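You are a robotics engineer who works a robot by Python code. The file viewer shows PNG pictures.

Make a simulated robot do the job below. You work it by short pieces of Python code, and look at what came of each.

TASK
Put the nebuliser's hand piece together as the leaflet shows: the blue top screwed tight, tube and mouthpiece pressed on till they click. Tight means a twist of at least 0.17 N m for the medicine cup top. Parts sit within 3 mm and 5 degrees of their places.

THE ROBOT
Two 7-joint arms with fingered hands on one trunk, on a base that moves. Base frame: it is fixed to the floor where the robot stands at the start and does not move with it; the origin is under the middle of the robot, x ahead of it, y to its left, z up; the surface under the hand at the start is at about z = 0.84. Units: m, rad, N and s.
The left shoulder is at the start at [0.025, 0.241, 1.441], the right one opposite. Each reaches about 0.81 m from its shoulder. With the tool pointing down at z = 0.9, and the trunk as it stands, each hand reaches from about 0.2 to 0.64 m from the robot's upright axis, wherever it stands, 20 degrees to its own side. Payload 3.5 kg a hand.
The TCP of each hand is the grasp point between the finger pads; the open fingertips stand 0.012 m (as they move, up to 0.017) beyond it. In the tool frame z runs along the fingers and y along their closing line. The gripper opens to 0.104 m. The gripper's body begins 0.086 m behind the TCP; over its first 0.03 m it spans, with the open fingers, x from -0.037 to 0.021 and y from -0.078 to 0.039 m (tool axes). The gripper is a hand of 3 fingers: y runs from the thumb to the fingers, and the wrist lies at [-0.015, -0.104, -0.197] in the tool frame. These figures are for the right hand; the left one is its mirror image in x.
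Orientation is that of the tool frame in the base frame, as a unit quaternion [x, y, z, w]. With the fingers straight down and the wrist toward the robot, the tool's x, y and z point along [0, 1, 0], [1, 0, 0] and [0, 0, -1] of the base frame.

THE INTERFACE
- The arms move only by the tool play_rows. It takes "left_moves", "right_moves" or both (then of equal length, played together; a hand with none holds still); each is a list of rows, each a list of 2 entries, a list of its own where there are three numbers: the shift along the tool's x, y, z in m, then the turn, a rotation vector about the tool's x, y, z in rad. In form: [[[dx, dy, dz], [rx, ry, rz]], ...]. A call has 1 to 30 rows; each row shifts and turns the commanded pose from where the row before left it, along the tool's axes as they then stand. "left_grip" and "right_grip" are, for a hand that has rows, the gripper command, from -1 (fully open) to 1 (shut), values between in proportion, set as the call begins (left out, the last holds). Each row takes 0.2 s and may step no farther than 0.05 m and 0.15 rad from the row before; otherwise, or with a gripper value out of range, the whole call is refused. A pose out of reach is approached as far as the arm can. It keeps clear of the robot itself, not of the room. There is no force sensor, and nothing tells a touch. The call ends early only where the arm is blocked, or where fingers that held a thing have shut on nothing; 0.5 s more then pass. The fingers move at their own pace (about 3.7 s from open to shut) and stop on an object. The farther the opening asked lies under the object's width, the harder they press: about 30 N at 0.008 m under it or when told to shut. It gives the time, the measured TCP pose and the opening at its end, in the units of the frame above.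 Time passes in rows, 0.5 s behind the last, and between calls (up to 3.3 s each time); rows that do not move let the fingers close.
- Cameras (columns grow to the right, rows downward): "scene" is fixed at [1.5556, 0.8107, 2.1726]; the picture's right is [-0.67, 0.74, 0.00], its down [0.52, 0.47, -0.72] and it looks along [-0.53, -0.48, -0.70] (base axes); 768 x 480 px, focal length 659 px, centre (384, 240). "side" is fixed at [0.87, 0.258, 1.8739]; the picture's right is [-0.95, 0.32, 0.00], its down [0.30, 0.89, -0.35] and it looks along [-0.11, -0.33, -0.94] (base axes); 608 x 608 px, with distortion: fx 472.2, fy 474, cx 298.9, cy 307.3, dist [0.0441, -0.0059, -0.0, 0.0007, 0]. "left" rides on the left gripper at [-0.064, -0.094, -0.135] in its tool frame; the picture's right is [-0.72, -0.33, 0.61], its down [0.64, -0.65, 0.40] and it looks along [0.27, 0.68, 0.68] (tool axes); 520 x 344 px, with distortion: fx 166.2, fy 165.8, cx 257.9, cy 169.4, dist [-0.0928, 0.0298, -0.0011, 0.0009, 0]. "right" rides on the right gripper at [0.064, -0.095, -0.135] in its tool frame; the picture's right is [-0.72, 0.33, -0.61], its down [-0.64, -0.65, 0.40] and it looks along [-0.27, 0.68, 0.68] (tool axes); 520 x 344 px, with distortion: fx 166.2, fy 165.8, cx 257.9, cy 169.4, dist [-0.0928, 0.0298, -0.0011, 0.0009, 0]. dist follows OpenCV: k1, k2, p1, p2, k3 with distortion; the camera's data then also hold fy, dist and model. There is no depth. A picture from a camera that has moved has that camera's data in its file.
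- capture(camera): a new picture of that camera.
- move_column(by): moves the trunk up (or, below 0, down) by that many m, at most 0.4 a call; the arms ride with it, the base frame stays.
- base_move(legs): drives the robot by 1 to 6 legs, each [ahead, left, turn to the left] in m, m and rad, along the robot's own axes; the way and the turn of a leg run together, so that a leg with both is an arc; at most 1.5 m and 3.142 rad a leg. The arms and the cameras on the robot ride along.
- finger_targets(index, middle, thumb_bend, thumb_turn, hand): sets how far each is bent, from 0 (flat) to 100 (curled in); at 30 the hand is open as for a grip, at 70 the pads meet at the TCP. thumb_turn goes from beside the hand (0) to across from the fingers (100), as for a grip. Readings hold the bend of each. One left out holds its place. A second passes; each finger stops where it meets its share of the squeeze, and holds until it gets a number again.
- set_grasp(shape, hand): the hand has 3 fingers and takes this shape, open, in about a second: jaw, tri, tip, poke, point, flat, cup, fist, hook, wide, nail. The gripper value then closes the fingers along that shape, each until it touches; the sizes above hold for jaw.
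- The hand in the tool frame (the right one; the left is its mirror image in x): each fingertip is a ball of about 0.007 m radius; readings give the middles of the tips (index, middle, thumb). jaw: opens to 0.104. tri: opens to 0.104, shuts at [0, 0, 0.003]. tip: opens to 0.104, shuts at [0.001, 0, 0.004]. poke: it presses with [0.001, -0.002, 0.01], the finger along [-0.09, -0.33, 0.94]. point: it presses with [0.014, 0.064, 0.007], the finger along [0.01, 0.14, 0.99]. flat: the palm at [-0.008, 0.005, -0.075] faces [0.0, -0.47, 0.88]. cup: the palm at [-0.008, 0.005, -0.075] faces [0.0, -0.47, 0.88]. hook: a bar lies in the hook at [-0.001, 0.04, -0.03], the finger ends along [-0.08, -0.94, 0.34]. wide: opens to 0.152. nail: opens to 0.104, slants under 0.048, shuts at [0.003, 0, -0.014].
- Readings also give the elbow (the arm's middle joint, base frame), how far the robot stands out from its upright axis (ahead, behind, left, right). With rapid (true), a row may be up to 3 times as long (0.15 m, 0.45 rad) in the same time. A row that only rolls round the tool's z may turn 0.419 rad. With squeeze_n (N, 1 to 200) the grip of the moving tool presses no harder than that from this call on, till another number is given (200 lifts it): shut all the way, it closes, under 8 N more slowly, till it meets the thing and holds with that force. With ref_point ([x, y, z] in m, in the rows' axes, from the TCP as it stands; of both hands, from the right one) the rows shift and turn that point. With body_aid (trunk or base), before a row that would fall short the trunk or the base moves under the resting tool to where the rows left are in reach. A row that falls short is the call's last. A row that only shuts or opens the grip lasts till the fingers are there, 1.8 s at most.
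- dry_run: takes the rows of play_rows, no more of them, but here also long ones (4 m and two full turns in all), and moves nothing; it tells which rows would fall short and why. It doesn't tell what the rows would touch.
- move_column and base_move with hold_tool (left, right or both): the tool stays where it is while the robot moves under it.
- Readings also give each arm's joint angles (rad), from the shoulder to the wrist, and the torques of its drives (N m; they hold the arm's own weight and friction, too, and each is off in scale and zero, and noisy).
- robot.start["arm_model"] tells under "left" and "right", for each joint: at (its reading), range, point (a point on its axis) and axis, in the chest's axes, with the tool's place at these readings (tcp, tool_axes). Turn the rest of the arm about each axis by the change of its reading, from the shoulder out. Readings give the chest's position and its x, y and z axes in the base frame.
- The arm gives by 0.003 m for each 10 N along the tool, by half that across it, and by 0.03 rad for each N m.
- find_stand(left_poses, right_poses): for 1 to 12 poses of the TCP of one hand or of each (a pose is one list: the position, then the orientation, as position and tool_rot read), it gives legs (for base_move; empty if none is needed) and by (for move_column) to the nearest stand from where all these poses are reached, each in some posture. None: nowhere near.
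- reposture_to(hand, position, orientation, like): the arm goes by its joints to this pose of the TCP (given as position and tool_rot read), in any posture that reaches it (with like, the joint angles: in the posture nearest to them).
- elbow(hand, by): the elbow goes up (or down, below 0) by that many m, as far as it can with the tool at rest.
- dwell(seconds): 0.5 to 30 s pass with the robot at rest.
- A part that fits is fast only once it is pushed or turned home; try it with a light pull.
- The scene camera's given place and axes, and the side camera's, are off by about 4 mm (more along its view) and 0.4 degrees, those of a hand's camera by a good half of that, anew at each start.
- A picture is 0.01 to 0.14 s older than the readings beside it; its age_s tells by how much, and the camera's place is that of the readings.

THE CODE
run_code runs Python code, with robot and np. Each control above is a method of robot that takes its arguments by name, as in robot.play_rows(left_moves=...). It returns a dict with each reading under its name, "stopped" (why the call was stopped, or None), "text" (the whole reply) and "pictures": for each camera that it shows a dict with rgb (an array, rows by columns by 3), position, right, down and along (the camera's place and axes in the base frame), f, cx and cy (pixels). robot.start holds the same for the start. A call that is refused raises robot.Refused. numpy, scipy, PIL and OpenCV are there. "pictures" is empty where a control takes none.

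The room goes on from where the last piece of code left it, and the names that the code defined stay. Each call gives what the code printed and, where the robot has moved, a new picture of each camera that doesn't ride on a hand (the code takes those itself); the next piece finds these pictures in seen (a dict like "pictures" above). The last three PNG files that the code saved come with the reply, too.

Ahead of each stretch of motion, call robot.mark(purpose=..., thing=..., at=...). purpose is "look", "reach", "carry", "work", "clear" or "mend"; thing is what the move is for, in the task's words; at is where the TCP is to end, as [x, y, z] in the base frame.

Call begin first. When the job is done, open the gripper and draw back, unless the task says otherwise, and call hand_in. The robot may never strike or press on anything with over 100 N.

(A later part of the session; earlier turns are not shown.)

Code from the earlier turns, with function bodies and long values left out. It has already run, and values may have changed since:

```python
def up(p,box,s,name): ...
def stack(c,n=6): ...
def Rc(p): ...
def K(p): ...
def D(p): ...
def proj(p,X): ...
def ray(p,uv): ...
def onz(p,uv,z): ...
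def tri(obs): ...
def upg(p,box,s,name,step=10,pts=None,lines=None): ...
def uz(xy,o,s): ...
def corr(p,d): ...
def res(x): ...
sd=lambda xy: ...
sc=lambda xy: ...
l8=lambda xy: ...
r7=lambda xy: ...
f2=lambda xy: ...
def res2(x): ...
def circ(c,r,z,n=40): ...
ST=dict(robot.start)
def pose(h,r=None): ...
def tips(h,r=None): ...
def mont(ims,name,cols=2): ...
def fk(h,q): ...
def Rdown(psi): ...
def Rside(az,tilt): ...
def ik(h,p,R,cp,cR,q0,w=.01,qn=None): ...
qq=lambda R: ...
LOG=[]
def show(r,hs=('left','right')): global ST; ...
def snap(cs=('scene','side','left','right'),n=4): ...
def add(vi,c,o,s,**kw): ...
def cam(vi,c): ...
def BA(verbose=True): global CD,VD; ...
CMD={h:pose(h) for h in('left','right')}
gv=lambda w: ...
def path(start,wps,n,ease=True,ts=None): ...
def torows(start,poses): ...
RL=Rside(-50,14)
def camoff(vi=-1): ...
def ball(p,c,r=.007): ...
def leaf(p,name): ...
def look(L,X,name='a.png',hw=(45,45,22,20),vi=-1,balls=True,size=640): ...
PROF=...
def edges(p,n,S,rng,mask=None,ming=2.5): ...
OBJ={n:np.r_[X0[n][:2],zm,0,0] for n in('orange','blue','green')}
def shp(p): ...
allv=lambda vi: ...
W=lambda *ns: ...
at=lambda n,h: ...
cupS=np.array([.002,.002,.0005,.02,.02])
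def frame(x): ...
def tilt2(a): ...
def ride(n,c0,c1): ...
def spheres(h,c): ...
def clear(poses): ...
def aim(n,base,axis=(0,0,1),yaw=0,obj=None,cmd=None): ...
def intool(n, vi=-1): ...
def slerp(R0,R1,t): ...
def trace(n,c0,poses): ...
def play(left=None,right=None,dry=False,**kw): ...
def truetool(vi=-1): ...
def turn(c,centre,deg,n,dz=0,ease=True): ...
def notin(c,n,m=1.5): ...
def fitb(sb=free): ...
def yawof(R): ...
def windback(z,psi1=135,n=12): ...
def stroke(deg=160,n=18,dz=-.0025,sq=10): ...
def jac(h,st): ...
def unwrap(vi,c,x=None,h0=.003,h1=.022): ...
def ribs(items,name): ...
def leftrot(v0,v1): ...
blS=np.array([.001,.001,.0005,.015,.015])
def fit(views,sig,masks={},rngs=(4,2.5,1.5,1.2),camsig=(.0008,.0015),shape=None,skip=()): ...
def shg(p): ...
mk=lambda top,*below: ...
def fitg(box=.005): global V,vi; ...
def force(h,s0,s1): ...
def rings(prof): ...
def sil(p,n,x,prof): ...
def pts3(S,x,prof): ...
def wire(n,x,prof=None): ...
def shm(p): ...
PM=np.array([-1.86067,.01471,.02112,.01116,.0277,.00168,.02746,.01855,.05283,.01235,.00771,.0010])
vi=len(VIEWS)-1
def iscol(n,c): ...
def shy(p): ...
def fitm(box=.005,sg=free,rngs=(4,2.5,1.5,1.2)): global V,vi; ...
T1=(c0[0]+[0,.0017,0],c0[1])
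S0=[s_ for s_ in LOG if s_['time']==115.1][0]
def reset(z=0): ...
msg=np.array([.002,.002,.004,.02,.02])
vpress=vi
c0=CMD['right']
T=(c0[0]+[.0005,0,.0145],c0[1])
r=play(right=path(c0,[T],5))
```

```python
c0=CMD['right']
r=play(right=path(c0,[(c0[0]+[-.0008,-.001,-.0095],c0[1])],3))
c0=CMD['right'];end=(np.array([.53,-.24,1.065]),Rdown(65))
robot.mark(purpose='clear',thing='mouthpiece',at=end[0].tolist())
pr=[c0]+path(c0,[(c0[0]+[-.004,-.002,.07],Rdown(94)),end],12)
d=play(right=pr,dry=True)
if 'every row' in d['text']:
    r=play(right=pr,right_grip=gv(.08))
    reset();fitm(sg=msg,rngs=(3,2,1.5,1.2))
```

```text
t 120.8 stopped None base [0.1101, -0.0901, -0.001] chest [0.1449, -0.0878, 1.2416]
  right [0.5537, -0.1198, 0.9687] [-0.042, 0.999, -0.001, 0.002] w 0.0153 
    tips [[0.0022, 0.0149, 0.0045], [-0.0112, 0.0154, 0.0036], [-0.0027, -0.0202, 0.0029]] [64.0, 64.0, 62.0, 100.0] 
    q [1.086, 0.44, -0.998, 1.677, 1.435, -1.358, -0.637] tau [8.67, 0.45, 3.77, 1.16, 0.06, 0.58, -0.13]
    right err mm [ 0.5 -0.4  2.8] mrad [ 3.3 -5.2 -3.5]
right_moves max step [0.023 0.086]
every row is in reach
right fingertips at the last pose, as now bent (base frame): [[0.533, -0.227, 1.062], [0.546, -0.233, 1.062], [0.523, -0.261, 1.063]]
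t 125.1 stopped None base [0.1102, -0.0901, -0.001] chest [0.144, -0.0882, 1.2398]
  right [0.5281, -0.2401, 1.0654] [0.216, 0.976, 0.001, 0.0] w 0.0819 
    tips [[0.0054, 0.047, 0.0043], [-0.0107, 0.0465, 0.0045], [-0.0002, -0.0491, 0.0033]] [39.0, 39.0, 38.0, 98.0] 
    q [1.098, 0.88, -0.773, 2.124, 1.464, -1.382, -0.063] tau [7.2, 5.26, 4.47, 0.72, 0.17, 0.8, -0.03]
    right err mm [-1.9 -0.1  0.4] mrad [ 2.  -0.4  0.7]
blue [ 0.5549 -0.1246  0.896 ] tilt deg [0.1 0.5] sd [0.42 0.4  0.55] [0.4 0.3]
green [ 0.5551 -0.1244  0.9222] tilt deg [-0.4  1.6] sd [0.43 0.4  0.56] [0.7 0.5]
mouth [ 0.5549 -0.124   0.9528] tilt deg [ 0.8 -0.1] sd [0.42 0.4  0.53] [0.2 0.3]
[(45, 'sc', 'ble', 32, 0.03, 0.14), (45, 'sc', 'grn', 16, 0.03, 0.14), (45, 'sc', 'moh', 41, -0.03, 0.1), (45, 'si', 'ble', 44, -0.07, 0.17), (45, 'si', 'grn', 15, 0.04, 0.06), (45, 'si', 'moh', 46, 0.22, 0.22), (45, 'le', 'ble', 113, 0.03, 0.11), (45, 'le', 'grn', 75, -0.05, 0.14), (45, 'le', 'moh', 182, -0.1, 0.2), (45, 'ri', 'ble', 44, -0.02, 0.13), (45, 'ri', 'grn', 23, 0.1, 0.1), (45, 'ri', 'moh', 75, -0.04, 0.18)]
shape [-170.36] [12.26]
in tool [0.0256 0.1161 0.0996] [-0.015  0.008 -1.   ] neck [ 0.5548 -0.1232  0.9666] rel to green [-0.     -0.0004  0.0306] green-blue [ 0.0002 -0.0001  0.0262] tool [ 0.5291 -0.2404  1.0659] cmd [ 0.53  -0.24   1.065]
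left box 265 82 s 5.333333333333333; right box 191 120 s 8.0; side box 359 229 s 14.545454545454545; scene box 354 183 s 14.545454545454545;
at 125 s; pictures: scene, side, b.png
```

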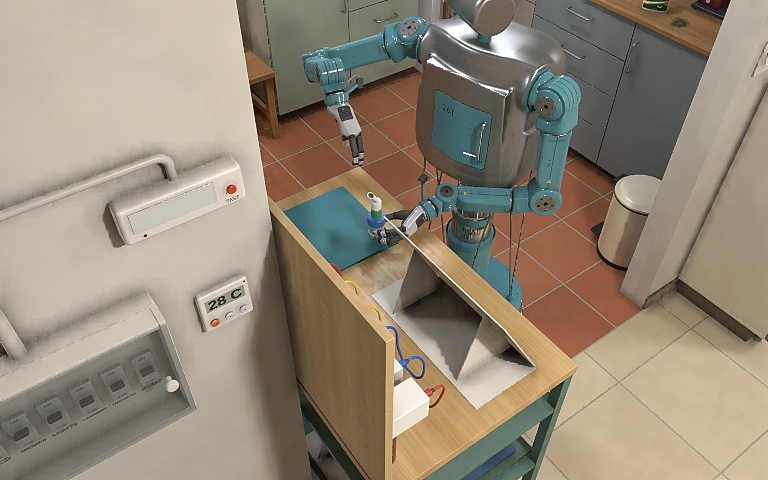

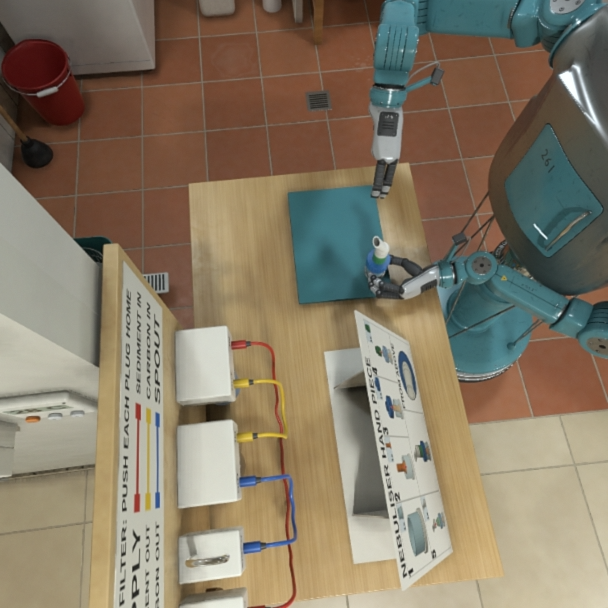

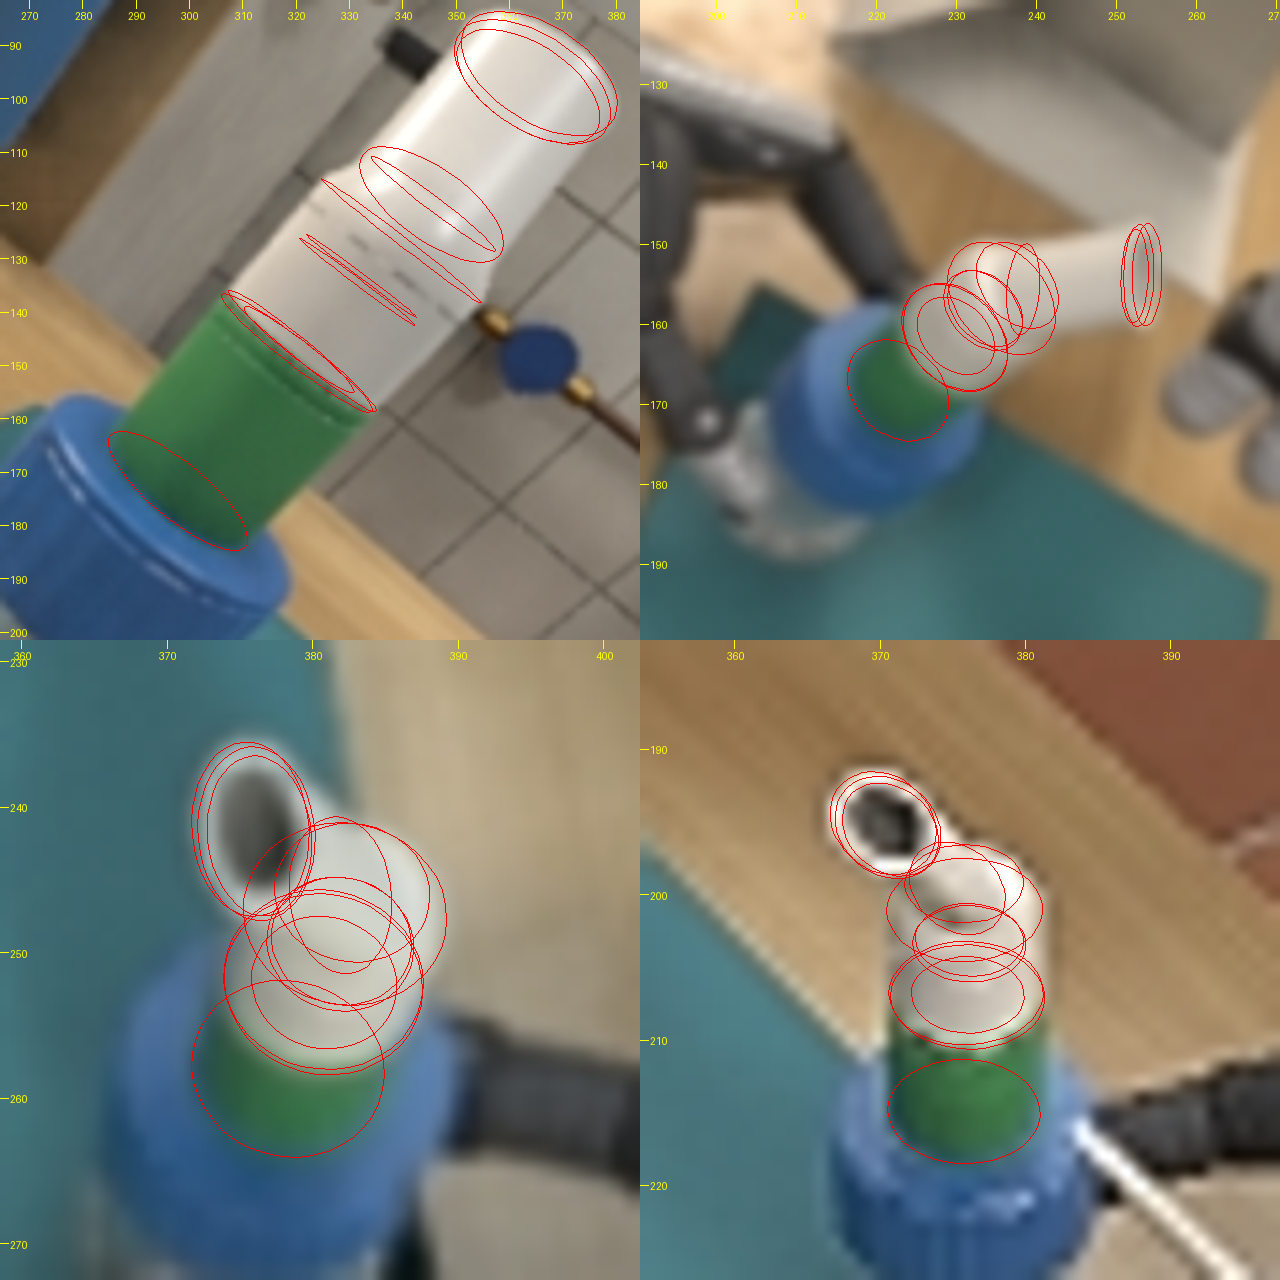

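```python
c0=CMD['left'];end=(np.array([.48,-.062,.92]),RL)
pl=path(c0,[(c0[0]-.05*RL[:,2],RL),end],9)
d=play(left=pl,dry=True)
robot.mark(purpose='clear',thing='medicine cup',at=end[0].tolist())
r=play(left=[c0],left_grip=gv(.078))
if 'every row' in d['text'] and not r['stopped'] and r['left_grip_width']>.066:
    r=play(left=pl)
reset();OBJ['cup']=np.array([.5545,-.125,.8528,0,0]);fitm(sg=msg,rngs=(3,2,1.5,1.2))
fit(allv(vi),{'cup':cupS,'blue':blS},rngs=(2,1.5,1.2),masks={**mk('blue','cup'),**mk('green','blue')})
print('blue on cup',(frame(OBJ['cup']).T@(OBJ['blue'][:3]-OBJ['cup'][:3])).round(4))
look([],at('blue',.03),'a.png',(75,50,30,35),balls=False)
```

```text
left_moves max step [0.015 0.   ]
every row is in reach
left fingertips at the last pose, as now bent (base frame): [[0.497, -0.052, 0.924], [0.496, -0.046, 0.908], [0.457, -0.082, 0.919]]
t 126.5 stopped None base [0.1102, -0.0901, -0.001] chest [0.1439, -0.0883, 1.2398]
  left [0.5574, -0.1188, 0.8754] [0.332, 0.716, -0.263, 0.555] w 0.0792 
    tips [[-0.006, 0.0459, 0.0036], [0.0114, 0.0444, 0.0035], [-0.0004, -0.0477, 0.0027]] [40.0, 41.0, 40.0, 99.0] 
    q [0.087, 0.176, -0.902, 1.723, -1.161, -0.723, 2.756] tau [4.36, -2.43, 1.13, 4.98, -0.72, 0.23, -0.04]
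    left err mm [-1.   0.7 -0.8] mrad [-2.2  8.7 -2. ]
t 128.7 stopped None base [0.1102, -0.0901, -0.001] chest [0.1439, -0.0883, 1.2399]
  left [0.4764, -0.059, 0.9198] [0.332, 0.716, -0.263, 0.555] w 0.0795 
    tips [[-0.006, 0.0459, 0.0036], [0.0109, 0.0468, 0.0041], [-0.0004, -0.0477, 0.0027]] [40.0, 40.0, 39.0, 99.0] 
    q [-0.147, 0.412, -0.897, 2.14, -1.14, -0.805, 2.658] tau [1.06, 0.46, 1.15, 4.73, -0.86, 0.35, 0.01]
    left err mm [-3.6  3.  -0.2] mrad [-2.2  8.7 -2. ]
blue [ 0.5548 -0.1247  0.8948] tilt deg [0.  0.3] sd [0.44 0.43 0.61] [0.6 0.6]
green [ 0.5548 -0.1252  0.9212] tilt deg [-0.1  0.7] sd [0.45 0.43 0.61] [0.8 0.7]
mouth [ 0.5548 -0.1252  0.9515] tilt deg [-0.6  0.3] sd [0.44 0.43 0.56] [0.4 0.5]
[(46, 'sc', 'ble', 35, 0.03, 0.13), (46, 'sc', 'grn', 16, 0.13, 0.13), (46, 'sc', 'moh', 34, 0.05, 0.15), (46, 'si', 'ble', 46, -0.06, 0.13), (46, 'si', 'grn', 14, 0.14, 0.14), (46, 'si', 'moh', 47, 0.05, 0.18), (46, 'le', 'ble', 71, -0.03, 0.18), (46, 'le', 'grn', 49, 0.07, 0.1), (46, 'le', 'moh', 109, -0.09, 0.2), (46, 'ri', 'ble', 46, -0.01, 0.28), (46, 'ri', 'grn', 24, 0.1, 0.11), (46, 'ri', 'moh', 73, -0.03, 0.17)]
shape [-193.49] [21.04]
in tool [0.0248 0.1153 0.1009] [ 0.01   0.004 -1.   ] neck [ 0.5546 -0.1247  0.9657] rel to green [ 0.0001 -0.0003  0.0303] green-blue [-0.0001 -0.0006  0.0264] tool [ 0.5284 -0.2404  1.066 ] cmd [ 0.53  -0.24   1.065]
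left box 269 122 s 5.333333333333333; right box 191 121 s 8.0; side box 359 228 s 14.545454545454545; scene box 354 183 s 14.545454545454545; 
cup [ 0.5535 -0.1249  0.8529] tilt deg [0.2 0.5] sd [0.52 0.49 0.42] [0.9 0.8]
blue [ 0.5546 -0.1249  0.8944] tilt deg [-0.2 -0.3] sd [0.47 0.46 0.46] [0.6 0.6]
[(46, 'sc', 'cup', 27, -0.19, 0.21), (46, 'sc', 'ble', 35, 0.13, 0.15), (46, 'si', 'cup', 25, 0.3, 0.3), (46, 'si', 'ble', 46, -0.06, 0.14), (46, 'le', 'cup', 54, -0.01, 0.2), (46, 'le', 'ble', 70, -0.01, 0.19), (46, 'ri', 'cup', 27, 0.24, 0.37), (46, 'ri', 'ble', 46, 0.06, 0.23)]
blue on cup [ 0.0009 -0.0004  0.0416]
left box 238 122 s 4.266666666666667; right box 174 118 s 6.4; side box 349 227 s 10.666666666666666; scene box 341 179 s 9.142857142857142;
at 129 s; pictures: scene, side, b.png, a.png
```

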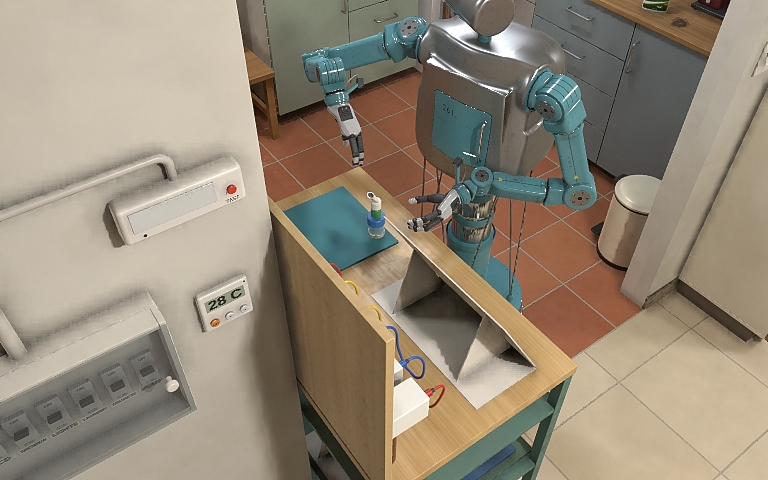

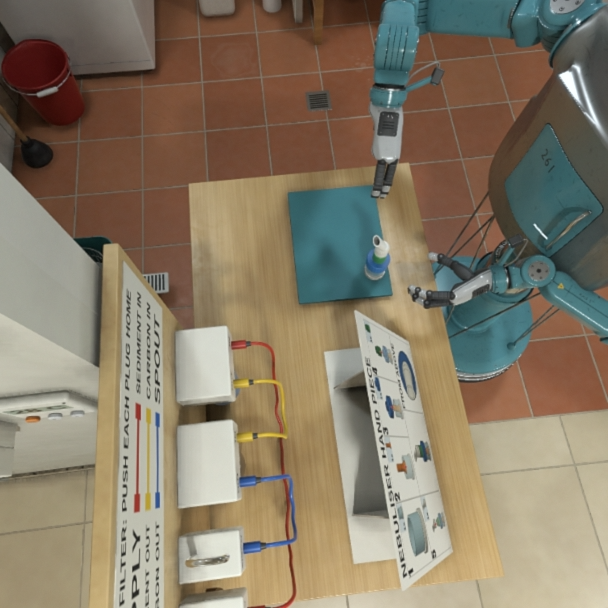

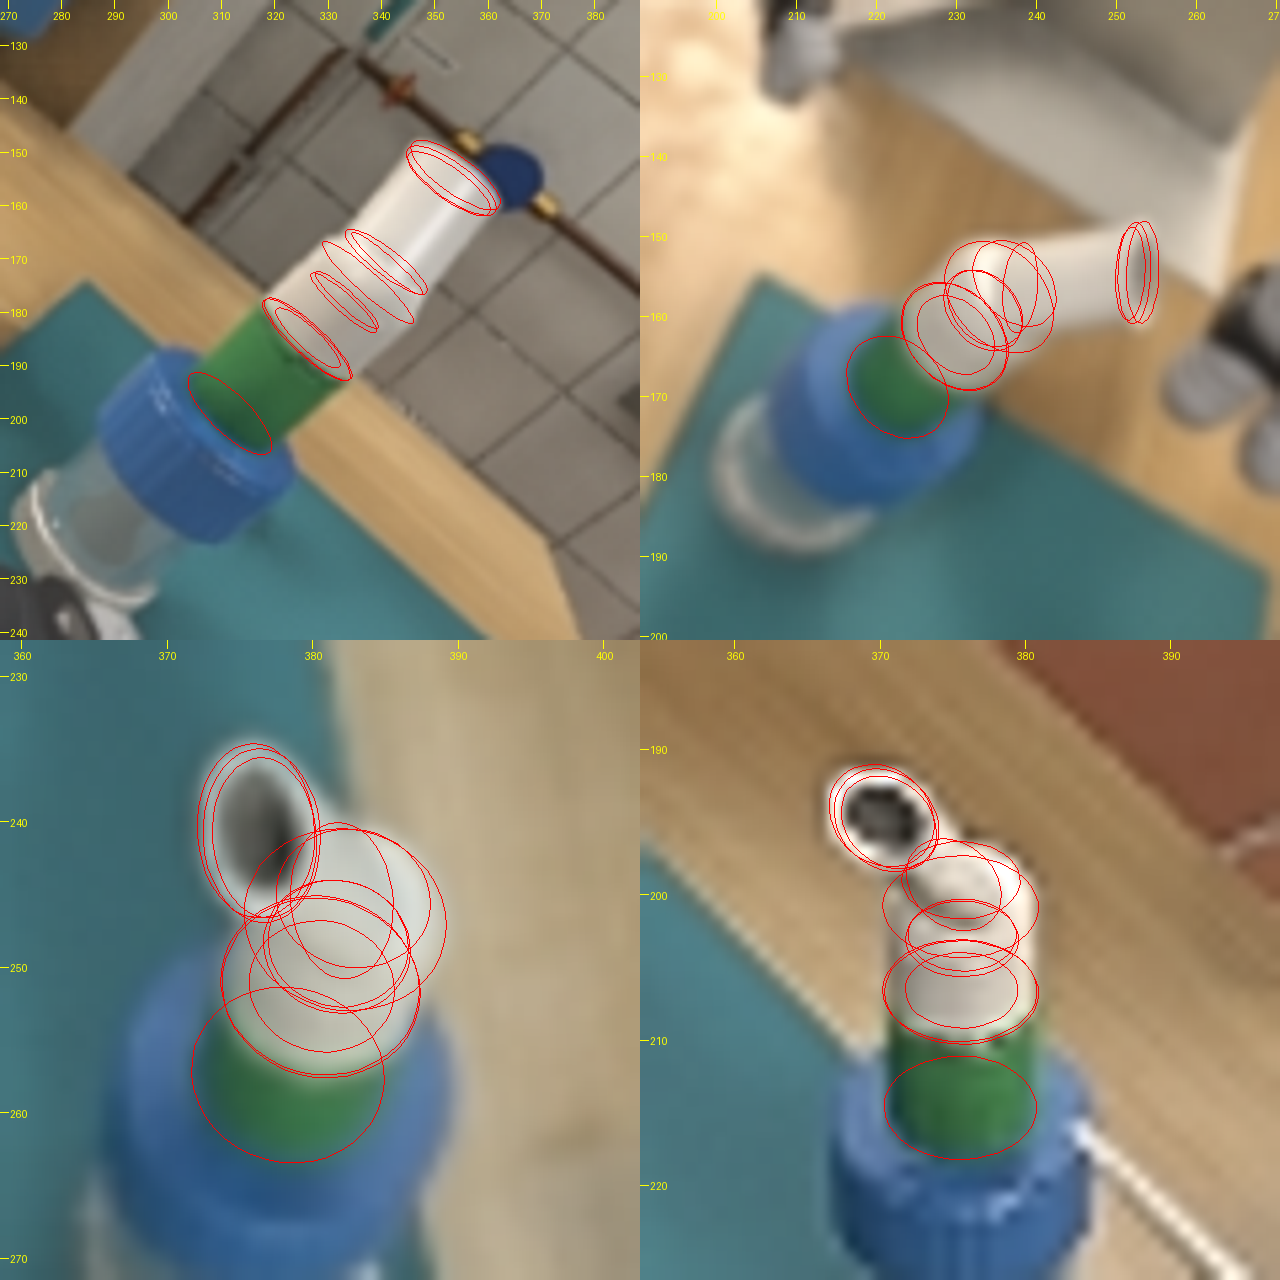

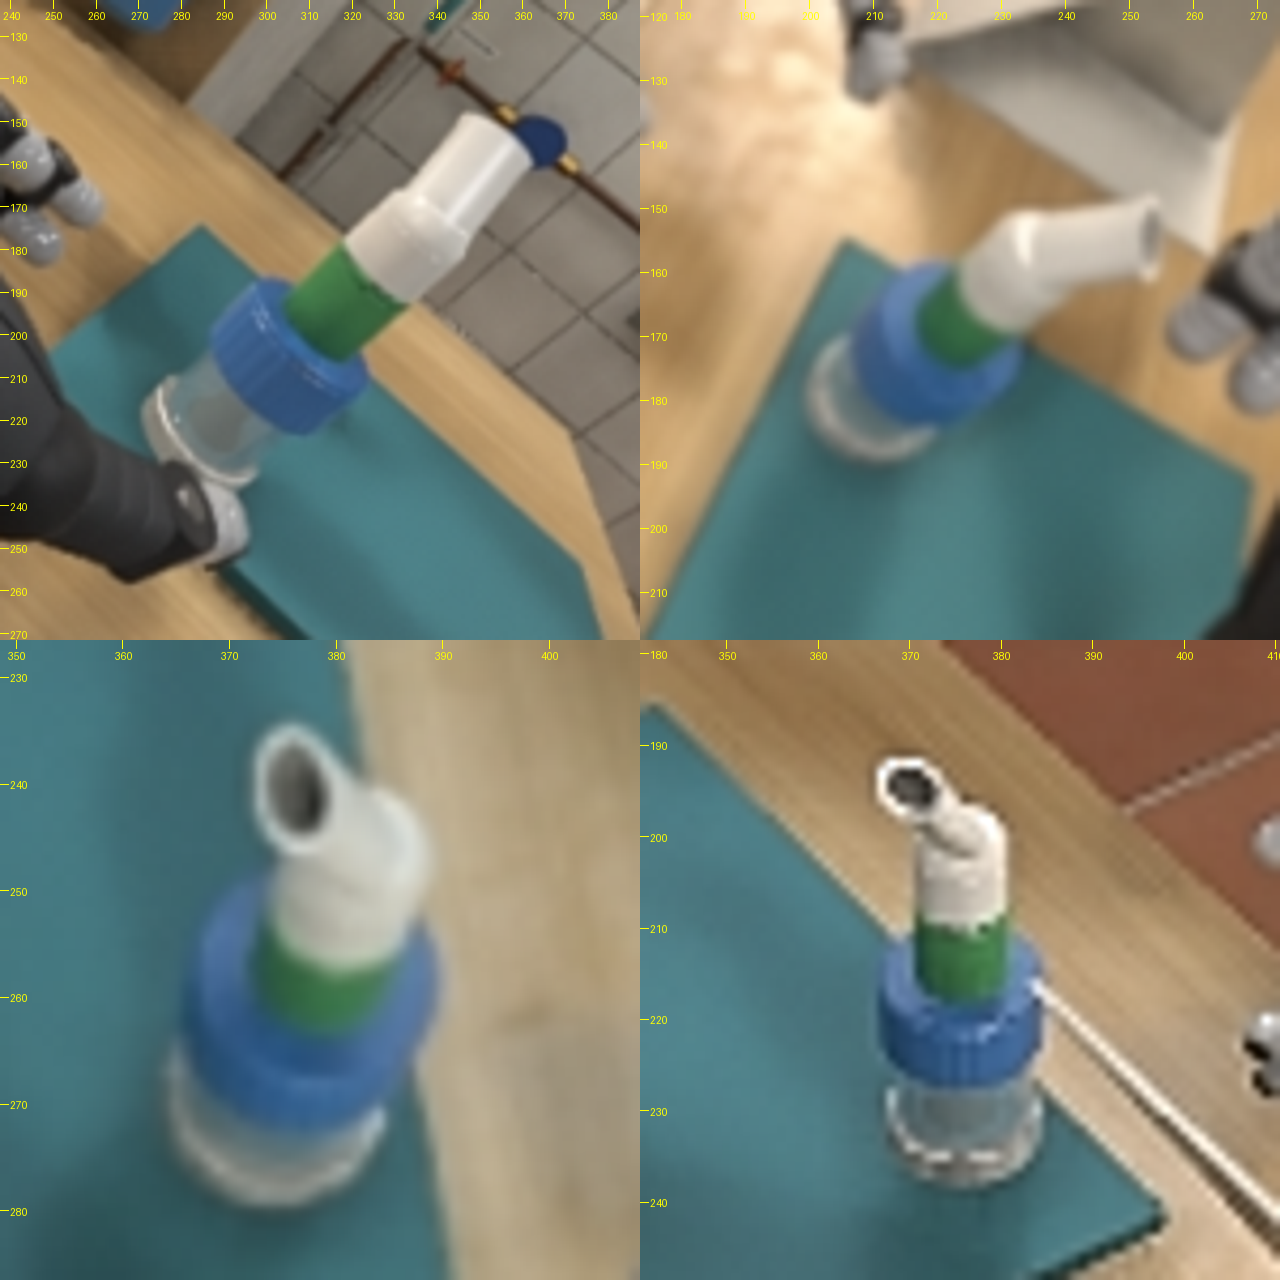

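Request:
hand_in()

```text
Handed in.
```

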